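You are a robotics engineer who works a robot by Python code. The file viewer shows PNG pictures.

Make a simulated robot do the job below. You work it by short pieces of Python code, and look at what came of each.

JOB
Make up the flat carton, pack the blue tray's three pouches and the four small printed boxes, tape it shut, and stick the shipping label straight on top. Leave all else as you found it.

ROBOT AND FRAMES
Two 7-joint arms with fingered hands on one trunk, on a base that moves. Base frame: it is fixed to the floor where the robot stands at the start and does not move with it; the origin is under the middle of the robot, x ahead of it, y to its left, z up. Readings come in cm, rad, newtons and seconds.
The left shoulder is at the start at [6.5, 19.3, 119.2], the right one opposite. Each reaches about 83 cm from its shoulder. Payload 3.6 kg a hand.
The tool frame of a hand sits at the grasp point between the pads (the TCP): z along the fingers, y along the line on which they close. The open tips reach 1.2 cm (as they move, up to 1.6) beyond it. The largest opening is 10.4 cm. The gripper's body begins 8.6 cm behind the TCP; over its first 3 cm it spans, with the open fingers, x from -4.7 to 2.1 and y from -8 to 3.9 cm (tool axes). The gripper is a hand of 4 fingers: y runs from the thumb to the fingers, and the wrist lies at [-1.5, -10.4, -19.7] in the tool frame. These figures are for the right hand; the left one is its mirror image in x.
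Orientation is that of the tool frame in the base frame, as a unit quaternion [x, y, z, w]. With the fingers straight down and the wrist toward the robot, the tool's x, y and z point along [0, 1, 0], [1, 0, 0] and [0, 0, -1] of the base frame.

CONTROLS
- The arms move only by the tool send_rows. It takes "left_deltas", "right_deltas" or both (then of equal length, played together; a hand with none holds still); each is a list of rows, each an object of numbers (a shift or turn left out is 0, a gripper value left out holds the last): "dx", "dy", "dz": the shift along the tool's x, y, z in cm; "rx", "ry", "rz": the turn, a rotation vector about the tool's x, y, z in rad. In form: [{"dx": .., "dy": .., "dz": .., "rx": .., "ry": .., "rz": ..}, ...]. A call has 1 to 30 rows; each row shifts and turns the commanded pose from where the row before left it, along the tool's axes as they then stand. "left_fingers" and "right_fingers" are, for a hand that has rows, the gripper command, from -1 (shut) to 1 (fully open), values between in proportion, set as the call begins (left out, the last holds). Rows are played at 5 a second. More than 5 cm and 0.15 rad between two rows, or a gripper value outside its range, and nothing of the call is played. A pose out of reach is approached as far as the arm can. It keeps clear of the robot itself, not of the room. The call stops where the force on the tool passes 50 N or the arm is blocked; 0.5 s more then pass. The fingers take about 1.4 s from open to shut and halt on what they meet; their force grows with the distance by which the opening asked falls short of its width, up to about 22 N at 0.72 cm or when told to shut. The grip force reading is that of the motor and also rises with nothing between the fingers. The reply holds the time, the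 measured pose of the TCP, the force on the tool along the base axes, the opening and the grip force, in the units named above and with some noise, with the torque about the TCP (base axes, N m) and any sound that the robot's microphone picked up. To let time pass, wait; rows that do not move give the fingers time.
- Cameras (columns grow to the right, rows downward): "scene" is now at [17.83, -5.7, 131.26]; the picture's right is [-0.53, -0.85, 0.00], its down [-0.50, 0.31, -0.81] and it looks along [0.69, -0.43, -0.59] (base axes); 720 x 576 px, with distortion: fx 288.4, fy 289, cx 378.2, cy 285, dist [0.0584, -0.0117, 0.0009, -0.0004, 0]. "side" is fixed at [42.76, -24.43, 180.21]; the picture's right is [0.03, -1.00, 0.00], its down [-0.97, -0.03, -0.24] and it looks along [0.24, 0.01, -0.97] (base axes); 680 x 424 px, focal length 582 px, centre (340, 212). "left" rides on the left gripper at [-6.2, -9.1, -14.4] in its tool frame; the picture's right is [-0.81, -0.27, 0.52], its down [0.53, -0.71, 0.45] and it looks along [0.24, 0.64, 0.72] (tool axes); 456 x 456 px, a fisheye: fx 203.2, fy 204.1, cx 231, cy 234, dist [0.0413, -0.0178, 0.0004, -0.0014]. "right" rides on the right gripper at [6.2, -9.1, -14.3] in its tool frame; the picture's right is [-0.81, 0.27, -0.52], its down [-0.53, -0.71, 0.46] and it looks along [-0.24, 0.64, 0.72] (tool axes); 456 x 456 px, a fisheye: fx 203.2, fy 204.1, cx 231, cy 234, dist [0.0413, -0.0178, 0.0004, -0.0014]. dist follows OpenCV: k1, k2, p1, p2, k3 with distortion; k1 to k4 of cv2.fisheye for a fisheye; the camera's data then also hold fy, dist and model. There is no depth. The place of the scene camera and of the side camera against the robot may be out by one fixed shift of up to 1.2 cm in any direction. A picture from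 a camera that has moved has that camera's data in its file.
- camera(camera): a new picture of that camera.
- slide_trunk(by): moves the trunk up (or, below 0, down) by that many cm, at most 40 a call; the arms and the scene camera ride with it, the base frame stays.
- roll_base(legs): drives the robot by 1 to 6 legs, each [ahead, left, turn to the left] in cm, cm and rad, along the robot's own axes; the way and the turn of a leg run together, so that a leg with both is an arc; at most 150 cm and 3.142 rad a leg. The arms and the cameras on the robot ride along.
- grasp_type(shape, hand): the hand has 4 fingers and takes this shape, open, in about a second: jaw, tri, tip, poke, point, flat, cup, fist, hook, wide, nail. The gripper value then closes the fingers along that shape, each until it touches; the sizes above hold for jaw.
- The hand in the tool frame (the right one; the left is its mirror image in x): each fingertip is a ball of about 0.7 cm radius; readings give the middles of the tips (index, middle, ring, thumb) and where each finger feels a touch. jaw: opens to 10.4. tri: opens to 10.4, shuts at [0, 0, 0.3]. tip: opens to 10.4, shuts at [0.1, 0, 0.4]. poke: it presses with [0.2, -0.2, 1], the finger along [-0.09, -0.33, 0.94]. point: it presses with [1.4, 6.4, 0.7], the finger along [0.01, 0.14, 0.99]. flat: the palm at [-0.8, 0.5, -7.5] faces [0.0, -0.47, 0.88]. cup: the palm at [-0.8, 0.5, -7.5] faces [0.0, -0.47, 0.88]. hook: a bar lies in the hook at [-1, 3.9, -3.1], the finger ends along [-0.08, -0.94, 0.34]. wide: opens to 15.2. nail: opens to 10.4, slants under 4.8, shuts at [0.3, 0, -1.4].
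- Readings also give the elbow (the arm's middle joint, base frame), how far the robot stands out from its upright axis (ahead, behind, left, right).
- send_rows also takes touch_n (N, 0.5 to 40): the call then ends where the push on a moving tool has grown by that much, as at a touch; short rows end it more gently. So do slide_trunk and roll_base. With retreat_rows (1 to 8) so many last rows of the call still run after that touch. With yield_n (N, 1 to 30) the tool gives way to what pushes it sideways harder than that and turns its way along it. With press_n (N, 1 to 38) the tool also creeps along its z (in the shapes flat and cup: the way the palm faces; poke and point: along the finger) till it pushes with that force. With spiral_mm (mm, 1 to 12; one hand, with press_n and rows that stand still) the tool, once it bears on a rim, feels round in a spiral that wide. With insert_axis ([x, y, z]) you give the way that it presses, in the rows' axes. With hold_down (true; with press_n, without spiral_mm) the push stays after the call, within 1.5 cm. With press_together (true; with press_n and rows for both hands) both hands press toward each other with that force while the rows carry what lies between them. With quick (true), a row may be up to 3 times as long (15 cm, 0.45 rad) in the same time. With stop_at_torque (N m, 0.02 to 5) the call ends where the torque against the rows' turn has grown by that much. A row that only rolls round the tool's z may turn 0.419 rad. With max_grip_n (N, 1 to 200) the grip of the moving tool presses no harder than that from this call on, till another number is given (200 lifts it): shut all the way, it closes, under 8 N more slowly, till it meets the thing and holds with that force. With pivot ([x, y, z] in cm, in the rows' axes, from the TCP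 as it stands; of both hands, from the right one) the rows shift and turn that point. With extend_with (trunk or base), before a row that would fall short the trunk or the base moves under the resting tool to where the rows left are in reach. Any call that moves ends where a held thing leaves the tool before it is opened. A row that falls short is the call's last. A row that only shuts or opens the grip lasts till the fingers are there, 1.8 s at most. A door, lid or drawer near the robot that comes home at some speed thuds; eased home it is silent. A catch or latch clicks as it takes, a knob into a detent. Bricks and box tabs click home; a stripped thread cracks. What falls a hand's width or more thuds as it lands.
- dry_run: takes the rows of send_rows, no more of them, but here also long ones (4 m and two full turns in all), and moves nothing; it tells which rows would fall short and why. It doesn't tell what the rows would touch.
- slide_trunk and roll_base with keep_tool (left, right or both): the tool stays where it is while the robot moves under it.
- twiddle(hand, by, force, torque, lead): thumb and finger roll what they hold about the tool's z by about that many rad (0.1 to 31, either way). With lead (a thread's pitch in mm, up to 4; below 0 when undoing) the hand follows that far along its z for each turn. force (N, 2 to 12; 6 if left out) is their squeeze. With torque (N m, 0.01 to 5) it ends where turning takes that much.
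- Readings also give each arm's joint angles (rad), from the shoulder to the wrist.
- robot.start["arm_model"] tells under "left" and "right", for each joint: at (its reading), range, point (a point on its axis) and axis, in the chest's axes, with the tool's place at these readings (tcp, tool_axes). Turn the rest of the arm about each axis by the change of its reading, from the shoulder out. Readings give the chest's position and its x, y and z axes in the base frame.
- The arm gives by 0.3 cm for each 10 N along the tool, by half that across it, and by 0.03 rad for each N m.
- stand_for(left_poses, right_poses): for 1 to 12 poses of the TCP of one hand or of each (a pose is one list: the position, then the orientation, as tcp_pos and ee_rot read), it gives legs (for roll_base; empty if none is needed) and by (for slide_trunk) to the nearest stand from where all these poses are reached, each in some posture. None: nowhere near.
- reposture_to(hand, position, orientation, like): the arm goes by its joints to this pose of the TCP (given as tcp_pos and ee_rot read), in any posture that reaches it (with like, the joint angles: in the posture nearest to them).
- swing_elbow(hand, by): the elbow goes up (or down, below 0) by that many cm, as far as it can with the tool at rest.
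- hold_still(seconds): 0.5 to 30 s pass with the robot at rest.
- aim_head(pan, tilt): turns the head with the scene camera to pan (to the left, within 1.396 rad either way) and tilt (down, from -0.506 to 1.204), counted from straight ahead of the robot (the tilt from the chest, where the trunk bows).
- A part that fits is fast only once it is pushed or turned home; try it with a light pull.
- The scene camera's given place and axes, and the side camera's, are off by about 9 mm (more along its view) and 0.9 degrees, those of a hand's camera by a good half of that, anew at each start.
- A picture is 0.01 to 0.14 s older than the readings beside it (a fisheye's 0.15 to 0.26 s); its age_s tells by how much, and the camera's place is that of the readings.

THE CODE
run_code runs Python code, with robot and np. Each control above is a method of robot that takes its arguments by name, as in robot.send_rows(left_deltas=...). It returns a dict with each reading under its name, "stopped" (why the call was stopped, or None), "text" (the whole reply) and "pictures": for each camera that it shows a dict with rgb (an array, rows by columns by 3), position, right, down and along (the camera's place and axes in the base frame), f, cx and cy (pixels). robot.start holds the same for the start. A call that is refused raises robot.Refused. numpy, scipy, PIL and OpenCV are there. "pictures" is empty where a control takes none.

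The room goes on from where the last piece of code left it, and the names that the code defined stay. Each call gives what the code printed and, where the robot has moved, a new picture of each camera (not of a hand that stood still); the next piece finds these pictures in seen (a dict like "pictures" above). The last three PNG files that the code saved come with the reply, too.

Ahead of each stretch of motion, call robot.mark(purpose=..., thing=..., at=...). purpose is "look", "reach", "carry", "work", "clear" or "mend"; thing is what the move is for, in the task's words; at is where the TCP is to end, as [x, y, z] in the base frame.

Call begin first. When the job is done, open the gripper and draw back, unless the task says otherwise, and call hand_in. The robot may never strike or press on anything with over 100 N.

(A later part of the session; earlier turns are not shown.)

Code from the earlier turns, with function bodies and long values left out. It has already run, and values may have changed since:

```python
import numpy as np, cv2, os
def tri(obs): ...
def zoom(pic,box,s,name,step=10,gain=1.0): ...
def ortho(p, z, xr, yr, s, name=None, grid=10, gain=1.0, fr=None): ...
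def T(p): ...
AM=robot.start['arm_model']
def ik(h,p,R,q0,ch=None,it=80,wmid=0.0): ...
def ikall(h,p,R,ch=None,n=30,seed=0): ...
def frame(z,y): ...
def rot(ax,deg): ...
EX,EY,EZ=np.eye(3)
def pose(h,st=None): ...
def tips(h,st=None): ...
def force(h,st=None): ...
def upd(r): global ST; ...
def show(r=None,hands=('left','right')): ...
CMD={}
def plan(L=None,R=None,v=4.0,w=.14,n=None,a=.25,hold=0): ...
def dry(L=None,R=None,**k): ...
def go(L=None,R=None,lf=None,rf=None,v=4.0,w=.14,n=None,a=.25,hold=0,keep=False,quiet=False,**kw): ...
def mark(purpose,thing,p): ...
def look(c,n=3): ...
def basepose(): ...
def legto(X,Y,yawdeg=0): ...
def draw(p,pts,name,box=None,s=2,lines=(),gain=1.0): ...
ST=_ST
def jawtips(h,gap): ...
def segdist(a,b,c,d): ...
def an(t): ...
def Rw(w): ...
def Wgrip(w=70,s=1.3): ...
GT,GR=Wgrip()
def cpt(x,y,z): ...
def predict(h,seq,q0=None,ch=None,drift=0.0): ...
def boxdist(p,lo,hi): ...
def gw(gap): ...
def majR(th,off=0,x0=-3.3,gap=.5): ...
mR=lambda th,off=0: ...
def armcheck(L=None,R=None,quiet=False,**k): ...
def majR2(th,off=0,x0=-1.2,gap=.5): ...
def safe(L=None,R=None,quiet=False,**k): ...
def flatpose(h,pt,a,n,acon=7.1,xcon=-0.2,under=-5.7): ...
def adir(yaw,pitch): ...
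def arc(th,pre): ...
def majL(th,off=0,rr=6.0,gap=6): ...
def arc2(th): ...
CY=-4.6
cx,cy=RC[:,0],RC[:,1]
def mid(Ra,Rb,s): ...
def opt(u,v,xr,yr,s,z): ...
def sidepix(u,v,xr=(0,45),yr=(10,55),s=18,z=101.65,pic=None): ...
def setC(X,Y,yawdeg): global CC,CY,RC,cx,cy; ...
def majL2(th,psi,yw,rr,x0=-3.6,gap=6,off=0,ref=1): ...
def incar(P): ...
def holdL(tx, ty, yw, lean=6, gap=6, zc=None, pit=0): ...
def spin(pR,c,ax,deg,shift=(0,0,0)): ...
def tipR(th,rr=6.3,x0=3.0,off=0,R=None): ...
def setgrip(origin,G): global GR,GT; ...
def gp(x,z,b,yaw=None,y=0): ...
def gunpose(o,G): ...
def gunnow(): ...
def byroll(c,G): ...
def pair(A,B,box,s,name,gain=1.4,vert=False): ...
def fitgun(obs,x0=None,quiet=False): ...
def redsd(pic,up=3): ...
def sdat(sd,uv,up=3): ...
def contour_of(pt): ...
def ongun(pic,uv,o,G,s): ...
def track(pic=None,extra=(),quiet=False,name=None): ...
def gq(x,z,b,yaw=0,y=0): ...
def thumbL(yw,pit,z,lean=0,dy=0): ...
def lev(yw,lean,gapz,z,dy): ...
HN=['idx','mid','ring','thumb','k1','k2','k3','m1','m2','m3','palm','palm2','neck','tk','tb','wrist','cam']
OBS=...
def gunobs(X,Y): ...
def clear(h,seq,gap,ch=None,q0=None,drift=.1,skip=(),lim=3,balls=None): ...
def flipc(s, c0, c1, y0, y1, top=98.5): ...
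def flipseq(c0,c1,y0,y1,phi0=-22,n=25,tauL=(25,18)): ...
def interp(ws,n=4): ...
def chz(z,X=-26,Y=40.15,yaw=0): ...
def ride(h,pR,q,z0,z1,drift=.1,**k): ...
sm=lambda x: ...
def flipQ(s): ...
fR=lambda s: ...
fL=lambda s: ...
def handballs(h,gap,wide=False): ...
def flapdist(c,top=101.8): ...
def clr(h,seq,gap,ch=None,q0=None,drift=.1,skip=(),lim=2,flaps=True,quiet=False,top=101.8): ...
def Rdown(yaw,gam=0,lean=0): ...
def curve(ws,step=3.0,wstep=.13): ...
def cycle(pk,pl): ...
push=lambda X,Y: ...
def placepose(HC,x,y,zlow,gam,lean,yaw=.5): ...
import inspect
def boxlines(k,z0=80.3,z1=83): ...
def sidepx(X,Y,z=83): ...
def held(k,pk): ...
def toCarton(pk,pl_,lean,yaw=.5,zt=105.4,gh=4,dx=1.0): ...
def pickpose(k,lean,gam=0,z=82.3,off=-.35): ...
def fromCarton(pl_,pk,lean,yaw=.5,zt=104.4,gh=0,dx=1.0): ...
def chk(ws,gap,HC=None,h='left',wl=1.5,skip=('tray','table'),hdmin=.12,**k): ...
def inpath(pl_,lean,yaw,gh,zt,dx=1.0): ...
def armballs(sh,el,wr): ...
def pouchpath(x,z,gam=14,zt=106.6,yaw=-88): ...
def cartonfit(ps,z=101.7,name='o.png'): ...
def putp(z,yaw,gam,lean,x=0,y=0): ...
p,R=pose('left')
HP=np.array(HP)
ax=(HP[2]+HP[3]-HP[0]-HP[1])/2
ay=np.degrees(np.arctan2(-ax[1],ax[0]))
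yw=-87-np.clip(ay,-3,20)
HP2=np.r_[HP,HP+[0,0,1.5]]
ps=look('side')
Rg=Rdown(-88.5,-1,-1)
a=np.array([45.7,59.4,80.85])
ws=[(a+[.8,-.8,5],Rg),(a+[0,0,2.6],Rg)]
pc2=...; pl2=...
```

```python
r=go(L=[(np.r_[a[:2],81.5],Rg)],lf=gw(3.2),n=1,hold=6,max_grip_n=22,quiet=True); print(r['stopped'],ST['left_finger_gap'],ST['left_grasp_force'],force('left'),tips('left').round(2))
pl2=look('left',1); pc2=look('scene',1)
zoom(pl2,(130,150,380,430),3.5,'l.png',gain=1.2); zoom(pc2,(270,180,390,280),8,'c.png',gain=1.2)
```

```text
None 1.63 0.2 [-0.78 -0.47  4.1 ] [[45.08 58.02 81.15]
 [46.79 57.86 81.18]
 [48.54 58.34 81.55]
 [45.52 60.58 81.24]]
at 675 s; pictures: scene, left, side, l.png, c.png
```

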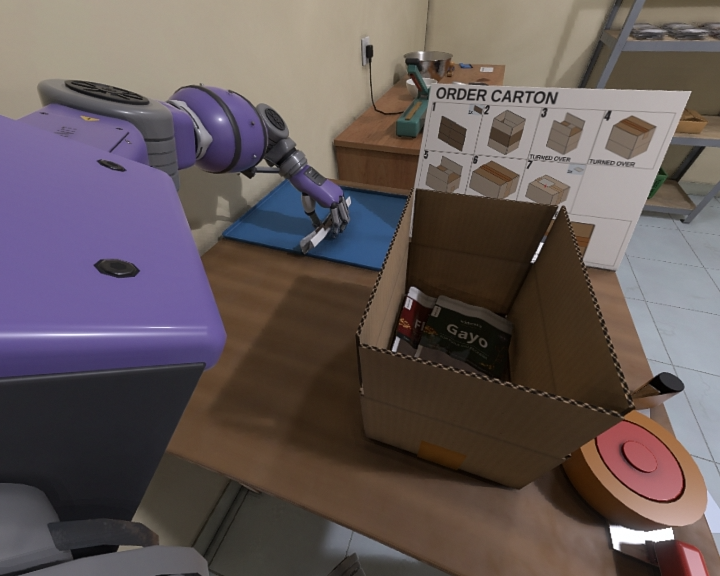

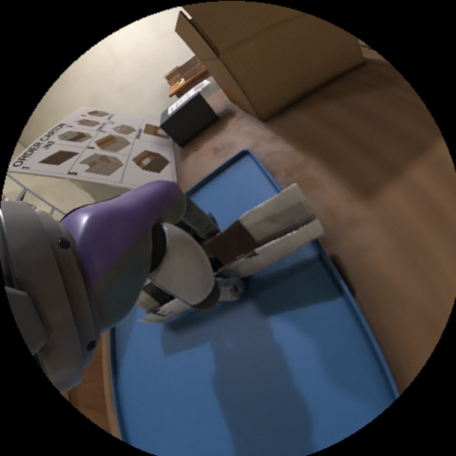

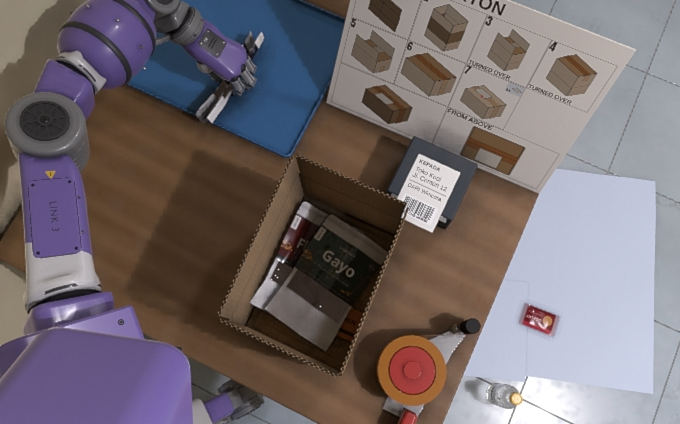

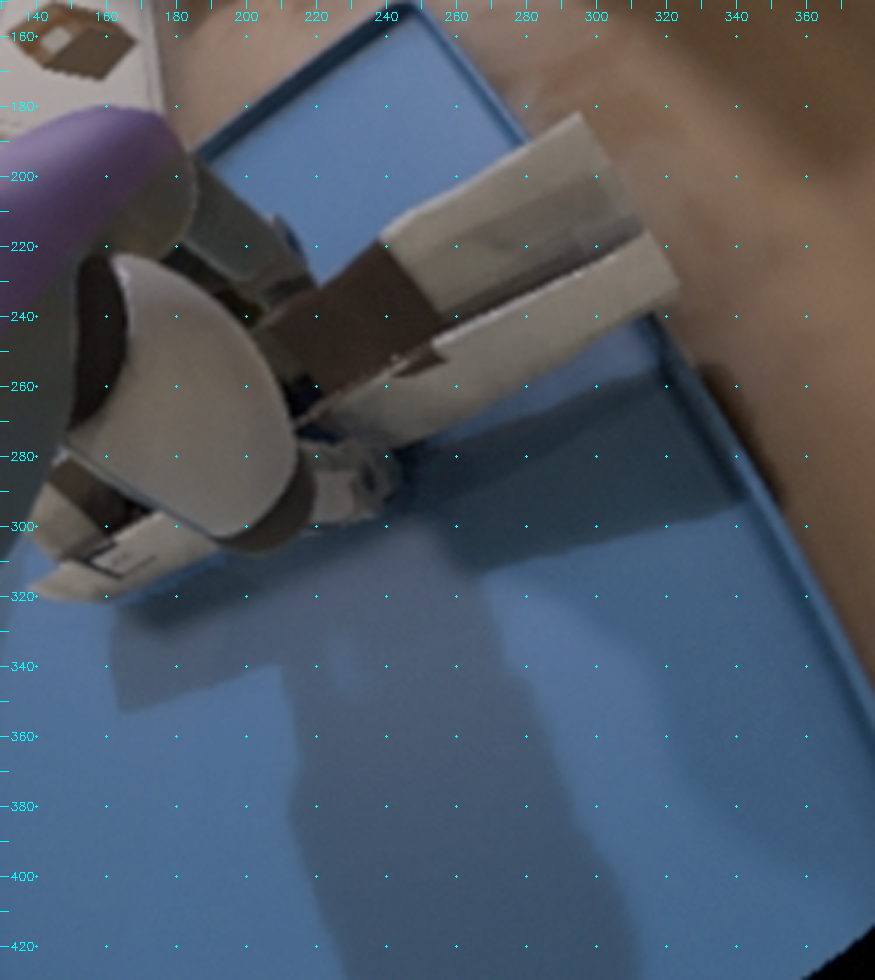

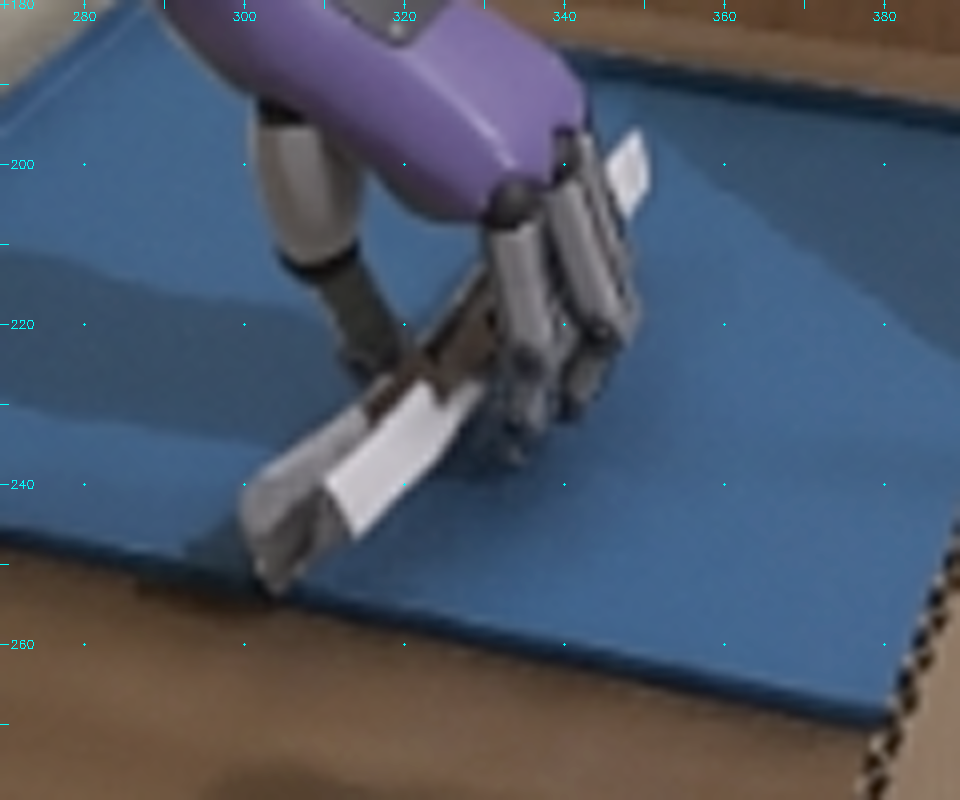

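```python
HP=np.array([[x,y,z] for x in(-8.8,10.8) for y in(-3,3) for z in(-4,2)])
yw=-88
ws=[(a+[0,0,3],Rg),(np.array([42,53,98]),Rdown(yw,2,0)),(np.array([34,41.5,106.5]),Rdown(yw,3,2)),putp(106.5,yw,4,4,1.2,.8),putp(101,yw,5,4,.8,.3),putp(95,yw,8,4,.8,.3),putp(89.5,yw,9,4,.8,.3)]
ok=chk(ws,9,HP,v=4.4); print(ok)
if ok:
    r=go(L=[(np.r_[a[:2],81.6],Rg)],lf=-1,n=3,max_grip_n=9,quiet=True); print(r['stopped'],ST['left_finger_gap'],ST['left_grasp_force'])
    mark('carry','Toraja pouch',ws[-1][0])
    r=go(L=[ws[0],(a+[-.5,-.8,6],Rg)],v=2,quiet=True); print(r['stopped'],ST['left_finger_gap'],ST['left_grasp_force'])
pl2=look('left',1); pc2=look('scene',1)
zoom(pl2,(110,150,380,430),3.2,'l.png',gain=1.2); zoom(pc2,(270,160,390,280),7,'c.png',gain=1.2)
```

```text
left err 0.01 marg 0.16 4 {'wall': (7.2, 'fore', 2), 'carton:hand': (1.8, 'cam', 24)} elbow [ 20.  65. 109.]
  held-flap 1.49 24   rows 25 arm-wall 7.2
True
None 0.81 9.1
None 0.6 9.7
at 679 s; pictures: scene, left, side, l.png, c.png
```

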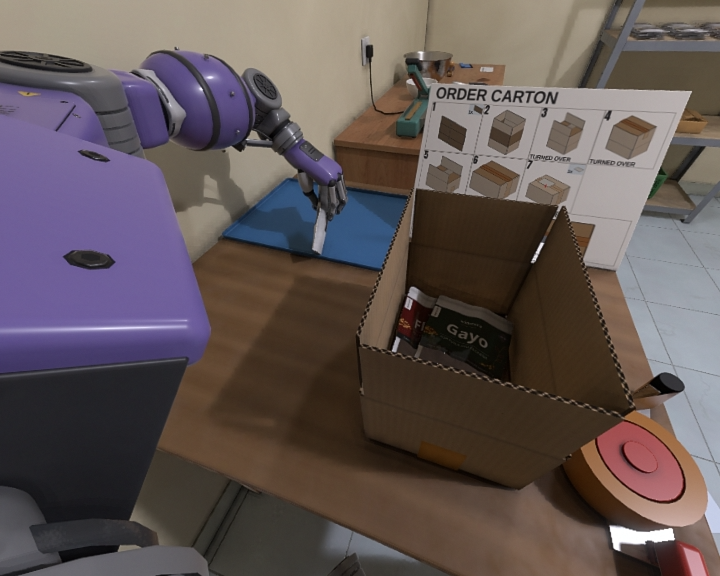

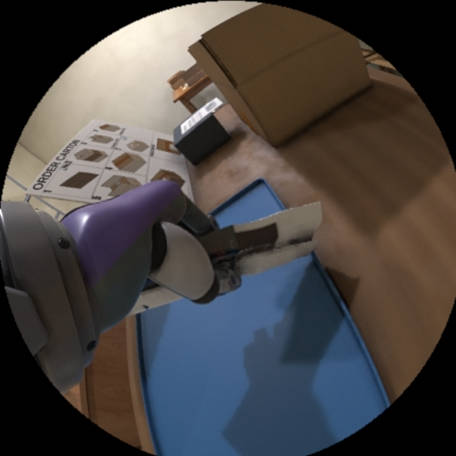

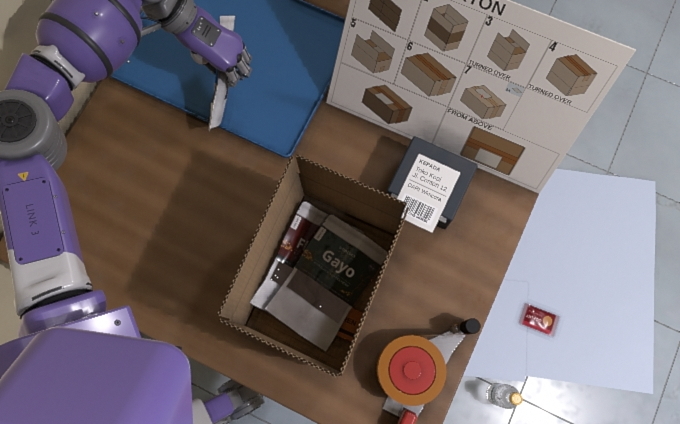

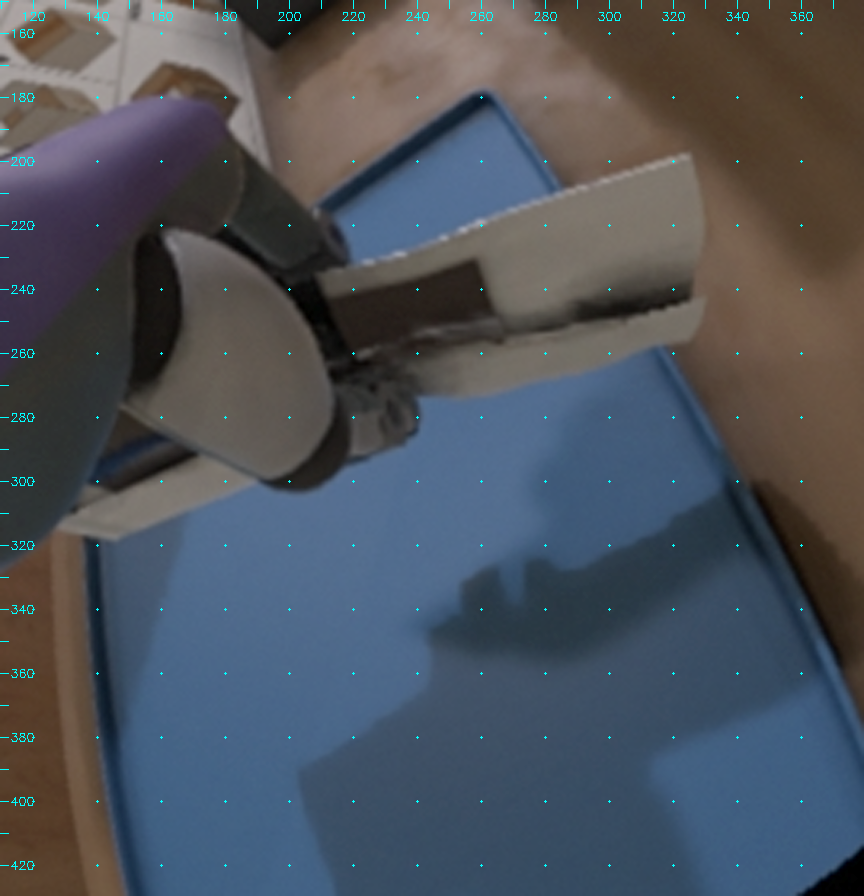

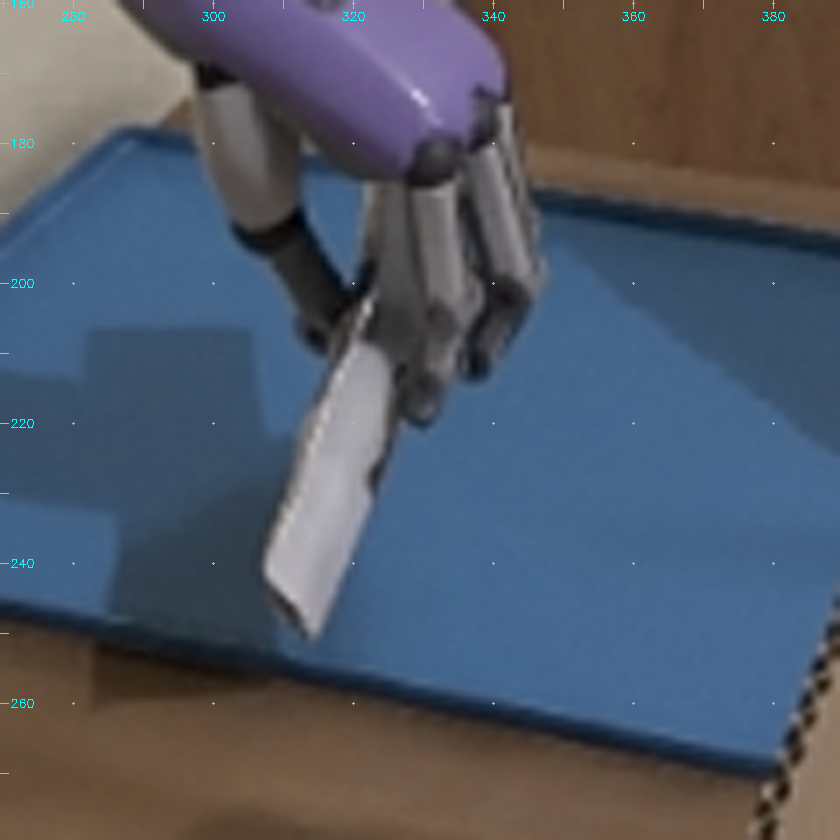

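```python
p,R=pose('left'); X,e=tri([(pl2,(327,257)),(pc2,(314,251))]); n1=(X-p)@R; X2,e2=tri([(pl2,(325,198)),(pc2,(307,241))]); print(n1.round(1),e,((X2-p)@R).round(1),e2)
X3,e3=tri([(pl2,(128,315)),(look('side',1),(221,17))]); n3=(X3-p)@R; print(n3.round(1),e3)
HP=np.array([n1,n1-[0,0,4.5],[9.5,-n1[1]*1.1,-3],[9.5,-n1[1]*1.1,-6.5]]); HP2=np.r_[HP+[0,1.5,0],HP-[0,1.5,0]]
ay=np.degrees(np.arctan2(n1[1]*2.1,9.5-n1[0])); yw=-87-np.clip(ay,-2,15); ln=float(np.clip(np.degrees(np.arctan2(n1[2]+3,19)),4,14)); print(ay,ln)
ws=[(np.array([42,53,99]),Rdown(-89,2,3)),(np.array([34,41.5,107.2]),Rdown(yw,3,ln*.8)),putp(107.2,yw,4,ln,1.0,.8),putp(101,yw,5,ln,.5,.4),putp(95,yw,8,ln,.5,.4),putp(89.3,yw,9,ln,.5,.4)]
if chk(ws,6,HP2,v=4.4,hdmin=.6):
    r=go(L=ws[:4],v=4.4,quiet=True); print(r['stopped'],T(np.array(ST['left_elbow'])).round(1),ST['left_grasp_force'],[k for k in r if 'leant' in k])
    if not r['stopped']:
        rows,seq=plan(L=ws[4:],v=3); b=clr('left',seq['left'],6,drift=0,lim=4,skip=('tray','table'))[1]
        if b['carton:arm'][0]>1.3 and b['carton:hand'][0]>.7:
            r=go(L=ws[4:],v=3,quiet=True); print(r['stopped'],[k for k in r if 'leant' in k],force('left'))
            if not r['stopped']:
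                mark('clear','Toraja pouch',cpt(0,0,101))
                r=go(L=ws[-1:],lf=gw(6),n=5,quiet=True); print(r['stopped'],ST['left_finger_gap'],ST['left_grasp_force'])
show(hands=('left',))
```

```text
[-7.8 -1.   4.5] [0.59, 0.59] [-10.3   0.5  -0.7] [0.11, 0.11]
[ 6.9 -2.8 -6. ] [0.69, 0.69]
-7.231496114922686 14.0
left err 0.01 marg 0.26 4 {'wall': (7.3, 'fore', 0)} elbow [ 20.  65. 109.]
  held-flap 2.17 19   rows 24 arm-wall 7.3
None [ 20.5  64.7 110.9] 9.3 []
left err 0.00 marg 0.26 4 {'carton:hand': (2.0, 'neck', 4), 'carton:arm': (3.7, 'fneck', 4)} elbow [ 20.  65. 109.]
None [] [ 0.15  0.4  -0.8 ]
None 5.97 0.0
left p [20.13 28.58 89.54] z [-0.25  0.14 -0.96] y [ 0.05 -0.99 -0.16] F [-0.2  0.9 -0.8] M [-0.05 -0.01 -0.04] gap 5.97 grip 0.0
    q [ 1.48  1.43 -0.94  2.25  1.74 -1.13  0.01] elbow [ 20.29  64.76 108.61]
at 688 s; pictures: scene, left, side
```

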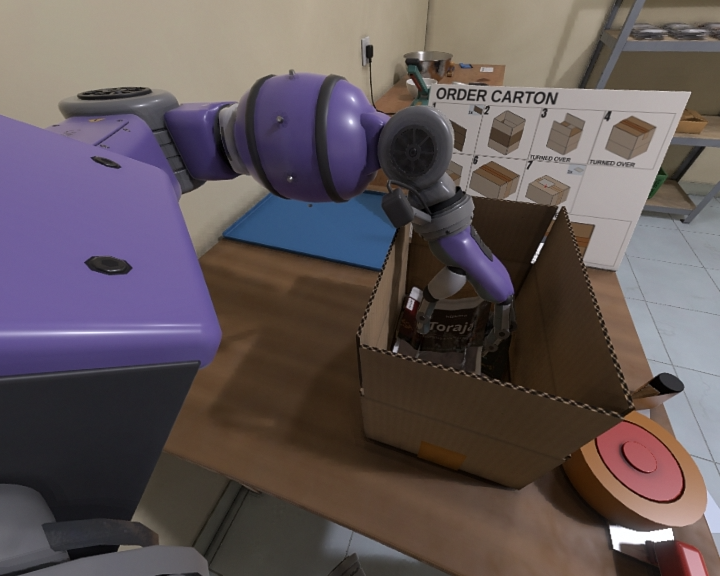

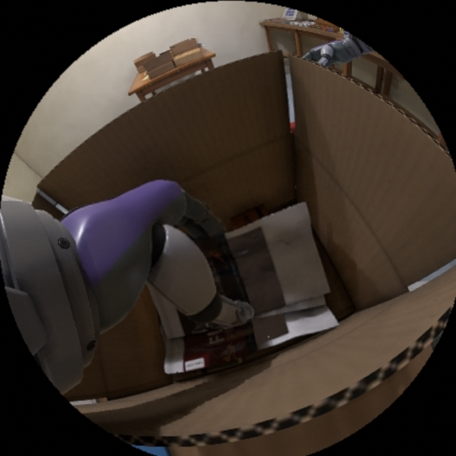

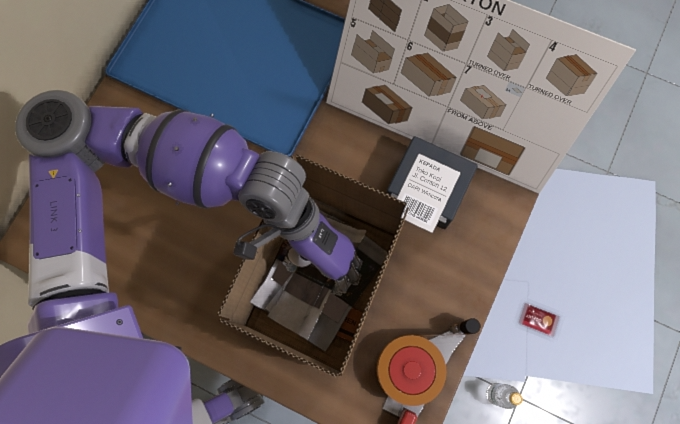

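```python
import linecache
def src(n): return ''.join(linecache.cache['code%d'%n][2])
ids=sorted(int(k[4:]) for k in linecache.cache if k.startswith('code') and k[4:].isdigit())
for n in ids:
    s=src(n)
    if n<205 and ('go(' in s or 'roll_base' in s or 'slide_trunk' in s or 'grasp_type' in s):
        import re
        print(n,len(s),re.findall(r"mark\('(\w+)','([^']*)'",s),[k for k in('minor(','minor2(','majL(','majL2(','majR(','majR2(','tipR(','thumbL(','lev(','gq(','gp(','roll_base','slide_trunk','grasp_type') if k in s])
```

```text
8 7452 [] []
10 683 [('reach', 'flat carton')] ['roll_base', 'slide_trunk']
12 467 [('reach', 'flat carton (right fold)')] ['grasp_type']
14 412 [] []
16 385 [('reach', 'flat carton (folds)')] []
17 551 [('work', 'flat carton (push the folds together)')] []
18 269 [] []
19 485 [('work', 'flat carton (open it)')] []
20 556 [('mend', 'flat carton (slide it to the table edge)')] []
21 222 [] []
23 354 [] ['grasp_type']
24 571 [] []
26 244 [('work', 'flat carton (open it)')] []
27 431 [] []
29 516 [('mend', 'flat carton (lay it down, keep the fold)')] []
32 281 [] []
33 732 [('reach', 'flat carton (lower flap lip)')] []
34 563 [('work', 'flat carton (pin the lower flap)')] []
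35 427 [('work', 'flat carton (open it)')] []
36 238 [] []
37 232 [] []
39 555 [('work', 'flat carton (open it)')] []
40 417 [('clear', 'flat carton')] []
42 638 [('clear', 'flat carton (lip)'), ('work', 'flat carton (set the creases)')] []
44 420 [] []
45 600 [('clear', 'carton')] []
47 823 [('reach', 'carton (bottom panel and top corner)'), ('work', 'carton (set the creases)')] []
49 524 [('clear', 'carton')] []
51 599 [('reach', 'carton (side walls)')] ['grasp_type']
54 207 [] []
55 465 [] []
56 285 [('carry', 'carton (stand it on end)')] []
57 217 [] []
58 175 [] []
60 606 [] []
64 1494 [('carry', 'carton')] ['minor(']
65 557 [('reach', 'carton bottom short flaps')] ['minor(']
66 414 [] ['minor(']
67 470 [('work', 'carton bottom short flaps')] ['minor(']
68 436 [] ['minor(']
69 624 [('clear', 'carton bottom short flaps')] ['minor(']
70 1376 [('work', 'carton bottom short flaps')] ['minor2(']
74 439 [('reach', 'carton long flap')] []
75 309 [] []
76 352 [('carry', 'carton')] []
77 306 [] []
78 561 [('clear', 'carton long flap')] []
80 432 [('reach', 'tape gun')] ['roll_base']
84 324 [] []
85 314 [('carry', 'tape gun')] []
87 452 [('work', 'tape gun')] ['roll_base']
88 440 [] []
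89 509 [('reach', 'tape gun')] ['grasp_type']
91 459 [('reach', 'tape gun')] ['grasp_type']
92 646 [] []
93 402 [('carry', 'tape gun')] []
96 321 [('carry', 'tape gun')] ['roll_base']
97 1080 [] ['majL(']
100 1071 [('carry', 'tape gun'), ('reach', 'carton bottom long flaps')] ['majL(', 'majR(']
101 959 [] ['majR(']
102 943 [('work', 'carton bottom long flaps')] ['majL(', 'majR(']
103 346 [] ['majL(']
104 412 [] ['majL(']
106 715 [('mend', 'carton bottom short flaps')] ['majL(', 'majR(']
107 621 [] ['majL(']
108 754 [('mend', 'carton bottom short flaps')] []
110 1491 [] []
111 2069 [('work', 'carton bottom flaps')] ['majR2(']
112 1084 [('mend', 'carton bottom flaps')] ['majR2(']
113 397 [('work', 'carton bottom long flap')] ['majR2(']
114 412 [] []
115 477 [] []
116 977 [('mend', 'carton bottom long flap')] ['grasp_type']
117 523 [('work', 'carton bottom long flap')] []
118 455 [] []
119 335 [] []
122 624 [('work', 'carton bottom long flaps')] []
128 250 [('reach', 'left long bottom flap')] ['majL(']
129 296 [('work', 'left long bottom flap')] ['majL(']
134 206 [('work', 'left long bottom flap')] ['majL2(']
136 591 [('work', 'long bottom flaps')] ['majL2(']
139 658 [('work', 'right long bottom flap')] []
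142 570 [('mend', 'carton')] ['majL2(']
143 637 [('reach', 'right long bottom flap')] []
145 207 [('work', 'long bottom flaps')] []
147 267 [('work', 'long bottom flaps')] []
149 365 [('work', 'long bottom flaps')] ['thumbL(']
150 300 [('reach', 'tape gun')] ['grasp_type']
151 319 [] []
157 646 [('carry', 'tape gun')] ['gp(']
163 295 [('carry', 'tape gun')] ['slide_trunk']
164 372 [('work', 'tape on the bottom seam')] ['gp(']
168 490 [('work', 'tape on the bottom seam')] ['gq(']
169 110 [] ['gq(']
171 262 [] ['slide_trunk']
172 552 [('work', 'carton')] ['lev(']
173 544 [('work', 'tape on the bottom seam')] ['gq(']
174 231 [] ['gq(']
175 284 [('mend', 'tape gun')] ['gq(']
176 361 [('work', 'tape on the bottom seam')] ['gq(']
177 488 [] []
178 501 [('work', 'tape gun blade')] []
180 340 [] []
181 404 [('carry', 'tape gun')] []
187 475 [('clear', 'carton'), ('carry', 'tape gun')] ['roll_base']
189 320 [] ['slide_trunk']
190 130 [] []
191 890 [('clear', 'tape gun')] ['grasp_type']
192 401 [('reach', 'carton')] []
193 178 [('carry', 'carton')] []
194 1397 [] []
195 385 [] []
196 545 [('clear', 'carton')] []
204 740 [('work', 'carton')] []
at 688 s; pictures: none, as the robot has not moved
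```

```python
ZH=92.65; ZM=92.35; ZT=92.8
def wtips(h,gap):
    t=jawtips(h,min(gap,10.4))
    if gap>10.4:
        d=gap-10.4; t=t+np.array([[0,1,0]]*3+[[0,-1,0]])*d/2; t[:,2]-=.25*d+.026*d*d
    return t
def roll_path(h,gap,Rs,ths,hinge,uin,r0,along,use,rad=.72,off=0):
    # tips 'use' push a flap (hinge point, inward direction) and roll on it without slip
    t=wtips(h,gap)[use]; ax=np.cross(EZ,uin); out=[]; prev=None
    for R,th in zip(Rs,ths):
        a=np.radians(th); e=np.sin(a)*uin+np.cos(a)*EZ; n=-np.cos(a)*uin+np.sin(a)*EZ; b=t@R.T; k=int(np.argmin(b@n))
        if prev is None: p=hinge+e*r0+ax*along+n*(.15+rad+off)-b[k]
        else:
            m,rr,aa=prev; p=hinge+e*rr+ax*aa-R@m; p=p+n*(.15+rad+off-((p+b-hinge)@n).min())
        c=p+b[k]-n*(rad); prev=(R.T@(c-p),(c-hinge)@e,(c-hinge)@ax); out.append((p,R))
    return out
def Rin(uin,psi,yaw=0):
    p=np.radians(psi); return rot(EZ,yaw)@frame(np.cos(p)*uin-np.sin(p)*EZ,np.sin(p)*uin+np.cos(p)*EZ)
def seqs():
    th=np.linspace(0,104,14); near=roll_path('left',7,[Rdown(CY-5,np.interp(t,[0,104],[12,-2]),0) for t in th],th,cpt(-12.62,0,ZM),cx,7.6,2.0,[3])
    th=np.linspace(0,55,8); far=roll_path('left',12.8,[Rdown(CY,np.interp(t,[0,35,55],[16,13,4]),0) for t in th],th,cpt(12.62,0,ZM),-cx,7.4,-4.3,[0,1,2])
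    far+= [(np.r_[cpt(0,3.6,0)[:2],92.6],Rdown(CY,0,0))]
    th=np.linspace(0,90,12); rm=roll_path('right',.5,[Rin(cy,np.interp(t,[0,90],[36,55]),-12) for t in th],th,cpt(0,-9.12,ZH),cy,7.2,-4.5,[0,1,2,3])
    lm=roll_path('left',3.5,[Rdown(CY-80,np.interp(t,[0,90],[-6,0]),0) for t in th],th,cpt(0,9.12,ZH),-cy,7.0,-7.0,[3])
    return near,far,rm,lm
near,far,rm,lm=seqs()
for nm,s in zip(('near','far','rm','lm'),(near,far,rm,lm)): print(nm,incar(s[0][0]).round(1),incar(s[-1][0]).round(1))
GT0,GR0=GT.copy(),GR.copy()
tape=[gq(15.5,96,80),gq(14.0,88,83),gq(14.2,92.3,83),gq(12.6,94,82),gq(9,94,79),gq(3,94,75),gq(0,94,70),gq(-5,94,52),gq(-10,94,36),gq(-13.4,94,30),gq(-13.4,87,30),gq(-13.6,87,54)]
gpick=(np.array([14.45,8.25,83.3])+.3*Rw(69.5)[:,0],Rw(69.5))
steady=(cpt(-6,6,93.5),Rdown(CY+4,0,29))
RS=[rm[0],rm[-1],(gpick[0]+[0,0,12],gpick[1]),gpick,(gpick[0]+[0,0,10],gpick[1])]+tape
LS=[near[0],near[-1],(cpt(0,3,103),Rdown(CY,10,0)),far[0],far[-1],(cpt(-3,4,103.5),Rdown(CY-40,0,0)),lm[0],lm[-1],steady]
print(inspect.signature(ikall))
def ev(h,S,ch,q0):
    q,ep,er,pts=ik(h,*S[0],q0,ch,it=150,wmid=.1); pr_=predict(h,interp(S,3),q0=q,ch=ch); rg=np.array(AM[h]['range']); qs=np.array([x[0] for x in pr_]); m=np.minimum(qs-rg[:,0],rg[:,1]-qs).min(0); el=np.array([x[2] for x in pr_])
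    return 'err %.1f m %.2f j%d elY %.0f..%.0f elz %.0f..%.0f'%(max(x[4] for x in pr_),m.min(),m.argmin()+1,el[:,1].min(),el[:,1].max(),el[:,2].min(),el[:,2].max())
for X,Y,yw,z in [(-30,33,0,120),(-30,33,0,125),(-33,33,0,120),(-30,36,0,122),(-31,33,8,122),(-30,36,-8,122)]:
    ch=chz(z,X,Y,yw)
    print((X,Y,yw,z),'R:',ev('right',RS,ch,np.array([.3,.5,0,1.5,0,-.8,0])),'|',ev('right',RS,ch,np.array([1.2,1.2,-1,1.5,1,-1,0])),'\n     L:',ev('left',LS,ch,np.array([.3,.6,-.2,2.2,.7,-1.2,1.3])),'|',ev('left',LS,ch,np.array(ST['left_joint angles'])))
```

```text
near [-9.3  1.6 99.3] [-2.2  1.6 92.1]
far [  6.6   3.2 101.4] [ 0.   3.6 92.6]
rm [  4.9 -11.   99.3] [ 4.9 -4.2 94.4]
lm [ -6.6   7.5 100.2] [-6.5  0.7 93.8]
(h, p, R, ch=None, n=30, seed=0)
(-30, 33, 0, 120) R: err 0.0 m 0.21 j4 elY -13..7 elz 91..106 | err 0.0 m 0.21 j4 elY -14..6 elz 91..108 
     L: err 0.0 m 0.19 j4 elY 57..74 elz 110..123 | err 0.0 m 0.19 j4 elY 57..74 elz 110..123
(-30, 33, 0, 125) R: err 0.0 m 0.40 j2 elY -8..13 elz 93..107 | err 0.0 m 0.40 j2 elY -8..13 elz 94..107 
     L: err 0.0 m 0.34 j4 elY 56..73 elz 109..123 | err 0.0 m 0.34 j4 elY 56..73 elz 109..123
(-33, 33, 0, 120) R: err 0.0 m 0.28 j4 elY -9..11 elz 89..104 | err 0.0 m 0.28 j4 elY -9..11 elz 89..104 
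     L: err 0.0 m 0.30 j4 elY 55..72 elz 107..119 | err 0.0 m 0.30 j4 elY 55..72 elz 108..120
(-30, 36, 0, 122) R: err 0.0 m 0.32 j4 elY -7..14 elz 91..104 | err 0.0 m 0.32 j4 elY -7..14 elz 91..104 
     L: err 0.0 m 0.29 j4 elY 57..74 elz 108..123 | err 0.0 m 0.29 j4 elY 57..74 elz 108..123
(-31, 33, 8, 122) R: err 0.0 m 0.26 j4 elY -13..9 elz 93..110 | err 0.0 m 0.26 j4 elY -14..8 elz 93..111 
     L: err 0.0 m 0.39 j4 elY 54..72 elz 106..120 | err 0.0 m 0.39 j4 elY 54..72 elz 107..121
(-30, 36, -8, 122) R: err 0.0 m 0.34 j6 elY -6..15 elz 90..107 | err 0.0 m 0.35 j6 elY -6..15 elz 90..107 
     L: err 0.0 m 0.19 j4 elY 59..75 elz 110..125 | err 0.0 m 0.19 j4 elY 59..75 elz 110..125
at 688 s; pictures: none, as the robot has not moved
```

```python
p,R=pose('left')
w=[(np.r_[p[:2],93.0],Rdown(-85,7,10))]
if chk(w,6,None,v=2):
    r=go(L=w,v=2.2,quiet=True); print(r['stopped'])
    r=robot.slide_trunk(by=12); upd(r); CMD.clear(); print(r['stopped'],[k for k in r if 'leant' in k])
show()
ps=look('side'); pl=look('left'); pc=look('scene')
zoom(pl,(130,170,400,420),3.5,'l.png',gain=1.6); zoom(pc,(370,240,560,420),5,'c.png',gain=1.6)
```

```text
left err 0.00 marg 0.2 4 {} elbow [ 20.  65. 110.]
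  rows 2 arm-wall 11.8
None
None []
left p [ 20.12  28.51 104.91] z [-0.18  0.1  -0.98] y [ 0.06 -0.99 -0.12] F [0.63 0.07 0.4 ] M [0.   0.01 0.  ] gap 5.97 grip 0.0
    q [ 1.1   1.3  -0.58  2.21  1.67 -1.29  0.04] elbow [ 18.8   64.68 118.33]
right p [-11.66 -12.7   98.74] z [ 0.87  0.25 -0.42] y [ 0.12 -0.94 -0.31] F [ 0.64  0.52 -0.8 ] M [-0.01  0.   -0.03] gap 6.85 grip 0.1
    q [ 2.14  1.98 -2.33  2.35  0.32 -0.32  2.45] elbow [-56.42   0.11 119.76]
at 697 s; pictures: scene, right, left, side, l.png, c.png
```

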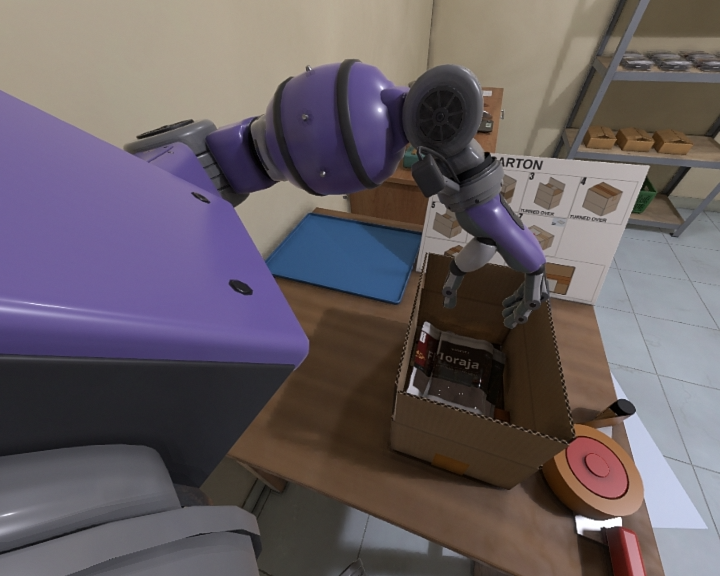

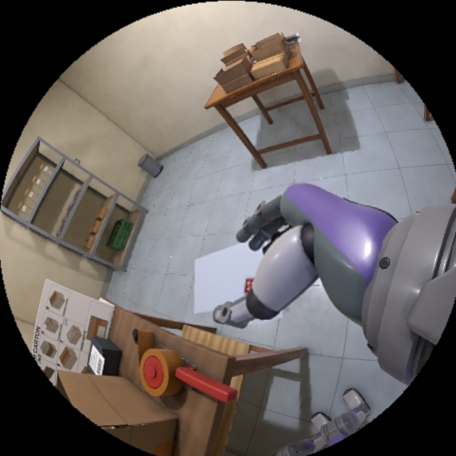

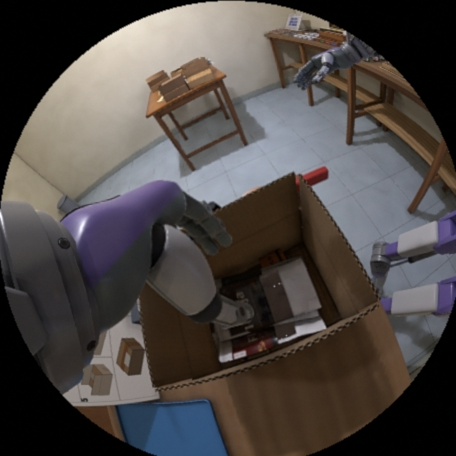

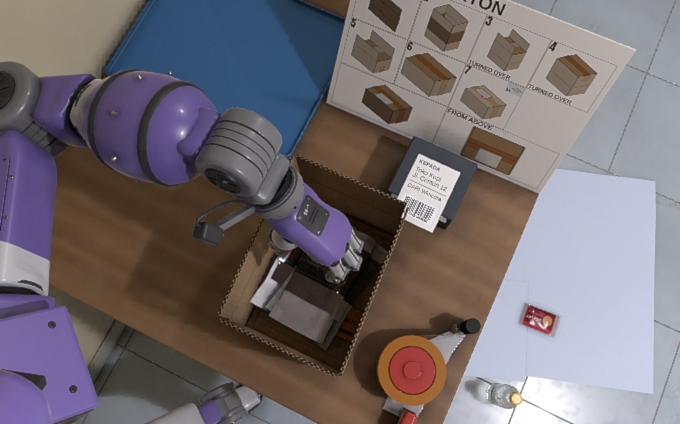

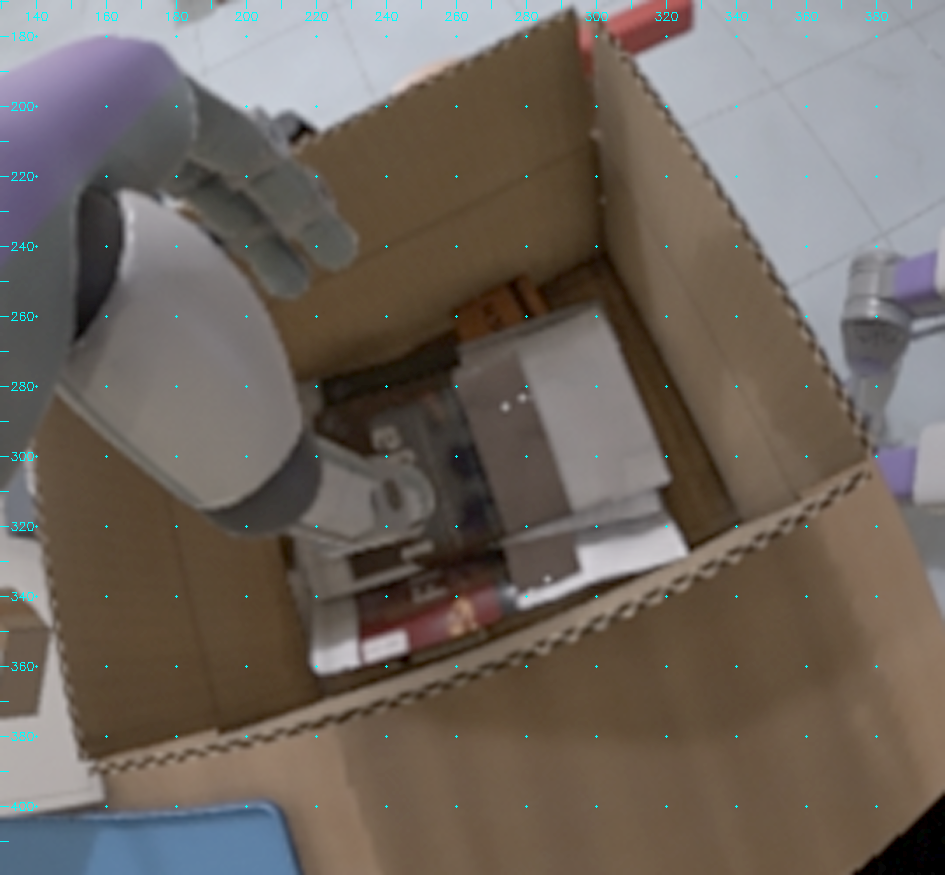

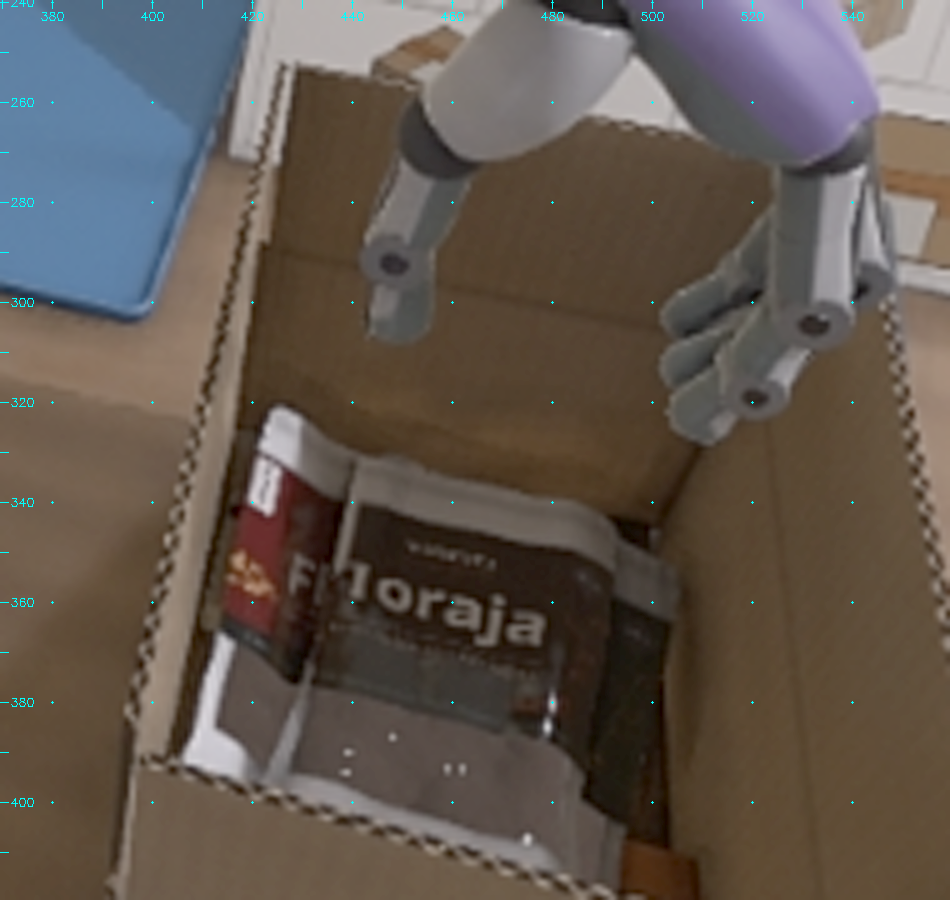

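```python
for a_,b_ in [((219,361),(426,322)),((213,331),(440,331))]: print(tri([(pl,a_),(pc,b_)]))
q=np.array(ST['left_joint angles']); bp,bh=basepose()
for s in np.linspace(0,1,7)[1:]:
    x=predict('left',[pose('left')],q0=q,ch=chz(124,bp[0]+(-31-bp[0])*s,bp[1]+(30-bp[1])*s,np.degrees(bh)*(1-s)))[0]; q=x[0]; print(x[2].round(),round(x[4],2),end=' ')
mark('reach','carton top flaps',near[0][0])
r=robot.roll_base(legs=[legto(-31,30,0)],keep_tool='left'); upd(r); CMD.clear(); print(r['stopped'],basepose(),[k for k in r if 'leant' in k])
r=robot.aim_head(pan=0.0,tilt=0.72); upd(r)
show()
```

```text
(array([31.33, 35.82, 85.44]), [0.25, 0.25])
(array([29.53, 31.62, 87.21]), [1.54, 1.54])
[ 17.  63. 114.] 0.0 [ 14.  61. 113.] 0.0 [ 12.  60. 113.] 0.0 [  9.  58. 113.] 0.0 [  6.  56. 114.] 0.0 [  4.  54. 115.] 0.0 None (array([-31.25,  29.6 ]), np.float64(0.005841654494593729)) []
left p [ 20.17  28.89 105.05] z [-0.18  0.1  -0.98] y [ 0.06 -0.99 -0.12] F [-0.7   0.56  0.  ] M [ 0.01  0.02 -0.03] gap 5.97 grip 0.0
    q [ 1.61  0.25 -0.93  1.27  1.51 -1.63 -0.53] elbow [  4.05  55.05 115.33]
right p [ 7.87 -0.16 98.91] z [ 0.52  0.75 -0.42] y [ 0.69 -0.65 -0.31] F [-0.56 -0.7   0.2 ] M [ 0.01  0.02 -0.07] gap 6.85 grip 0.0
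    q [ 2.14  1.98 -2.33  2.36  0.32 -0.32  2.45] elbow [-34.73 -18.77 119.9 ]
at 705 s; pictures: scene, right, side
```

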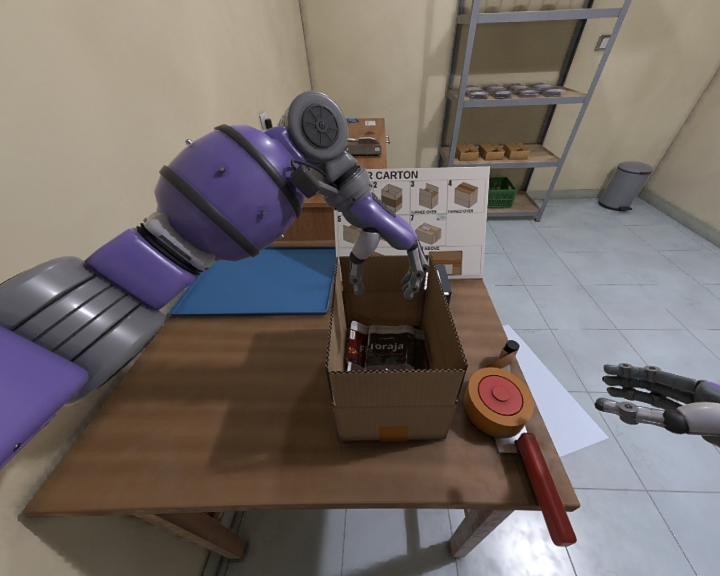

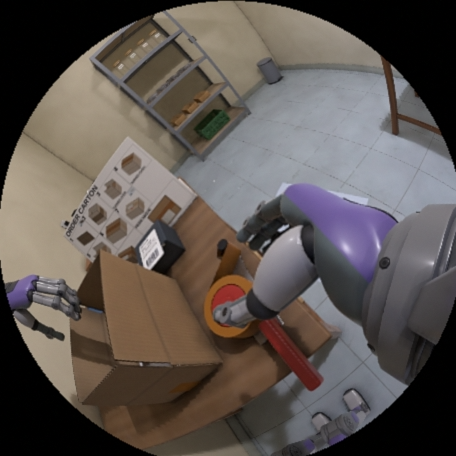

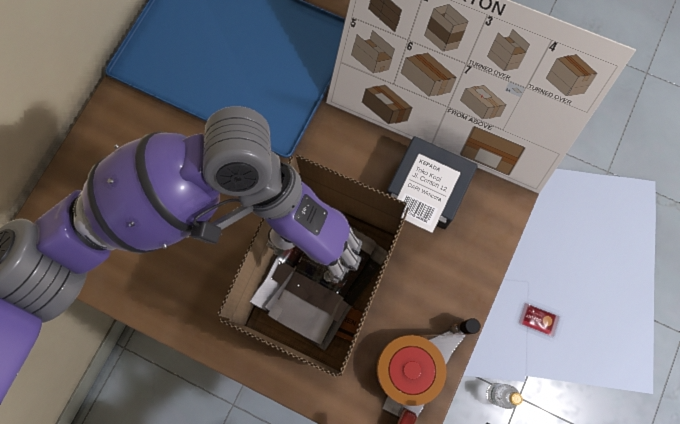

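```python
pc=look('scene'); pr=look('right')
def cartlines(top=101.7):
    c=[cpt(a*12.7,b*9.2,0) for a,b in((1,1),(1,-1),(-1,-1),(-1,1))]
    return [(c[i]+[0,0,z],c[(i+1)%4]+[0,0,z]) for i in range(4) for z in(80.05,92.5,top)]
draw(pc,[],'c.png',box=(310,240,490,460),s=4.5,lines=cartlines(),gain=1.3)
draw(pr,[],'r.png',box=(50,230,250,420),s=4.5,lines=cartlines(),gain=1.3)
FL={'near':lambda:(cpt(-12.62,0,ZM),cx,8.6),'far':lambda:(cpt(12.62,0,ZM),-cx,8.6),'left':lambda:(cpt(0,9.12,ZH),-cy,12.15),'right':lambda:(cpt(0,-9.12,ZH),cy,12.15)}
def platedist(c,nm,th):
    h,u,w=FL[nm](); a=np.radians(th); e=np.sin(a)*u+np.cos(a)*EZ; n=-np.cos(a)*u+np.sin(a)*EZ; d=c-h
    return boxdist(np.array([d@e,d@np.cross(EZ,u),d@n]),np.array([0,-w,-.15]),np.array([9,w,.15]))
def flapclear(h,seq,gap,angs,lim=1.2,q0=None,quiet=False):
    # angs: dict name -> angle or list of angles along seq
    hb=handballs(h,gap); hb[:4,:3]=wtips(h,gap); best={}; pr_=predict(h,seq,q0=q0); rg=np.array(AM[h]['range'])
    for i,((p,R),(q,sh,el,wr,err)) in enumerate(zip(seq,pr_)):
        for nm,c,rad in [(n_,p+R@b[:3],b[3]) for n_,b in zip(HN,hb)]+armballs(sh,el,wr):
            ds={f:platedist(c,f,a if np.isscalar(a) else a[i]) for f,a in angs.items()}
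            ds['body']=boxdist(incar(c),np.array([-12.8,-9.3,80]),np.array([12.8,9.3,88]))
            ds.update({b:boxdist(c,np.array(lo,float),np.array(hi,float)) for b,(lo,hi) in OBS.items()})
            for f,v in ds.items():
                if v-rad<best.get((f,nm),(99,))[0]: best[(f,nm)]=(round(float(v-rad),1),i)
    qs=np.array([x[0] for x in pr_]); mar=np.minimum(qs-rg[:,0],rg[:,1]-qs).min(0); el=np.array([x[2] for x in pr_])
    if not quiet: print(h,'err %.2f marg %.2f j%d'%(max(x[4] for x in pr_),mar.min(),mar.argmin()+1),'elY %.0f..%.0f elz %.0f..%.0f'%(el[:,1].min(),el[:,1].max(),el[:,2].min(),el[:,2].max()),{k:v for k,v in best.items() if v[0]<(5 if k[0]=='wall' else lim)})
    return pr_
th=np.linspace(0,112,15); near=roll_path('left',7,[Rdown(CY-6,np.interp(t,[0,112],[12,-4]),0) for t in th],th,cpt(-12.62,0,ZM),cx,7.6,1.6,[3])
pre=[(np.array([15,29.5,105.2]),Rdown(-40,9,4)),(near[0][0]-cx*.9+[0,0,4.6],near[0][1]),(near[0][0]-cx*.6+[0,0,.3],near[0][1])]
rows,seq=plan(L=pre,v=3); q1=flapclear('left',seq['left'],7,dict(near=0,far=0,left=0,right=0))[-1][0]
q2=flapclear('left',near,7,dict(near=th,far=0,left=0,right=0),q0=q1)[-1][0]; print(q1.round(2),q2.round(2))
print(dry(L=pre+near,v=3))
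```

```text
left err 0.01 marg 0.03 j6 elY 55..61 elz 111..115 {('near', 'thumb'): (0.6, 13)}
left err 0.00 marg 0.13 j6 elY 58..59 elz 108..111 {('near', 'thumb'): (-0.0, 14), ('near', 'tk'): (1.0, 0)}
[ 1.46  0.34 -1.17  2.06  0.79 -1.89  1.34] [ 1.35  0.4  -1.35  1.91  0.35 -1.53  1.31]
27 rows: every row is in reach
True
at 706 s; pictures: scene, side, c.png, r.png
```

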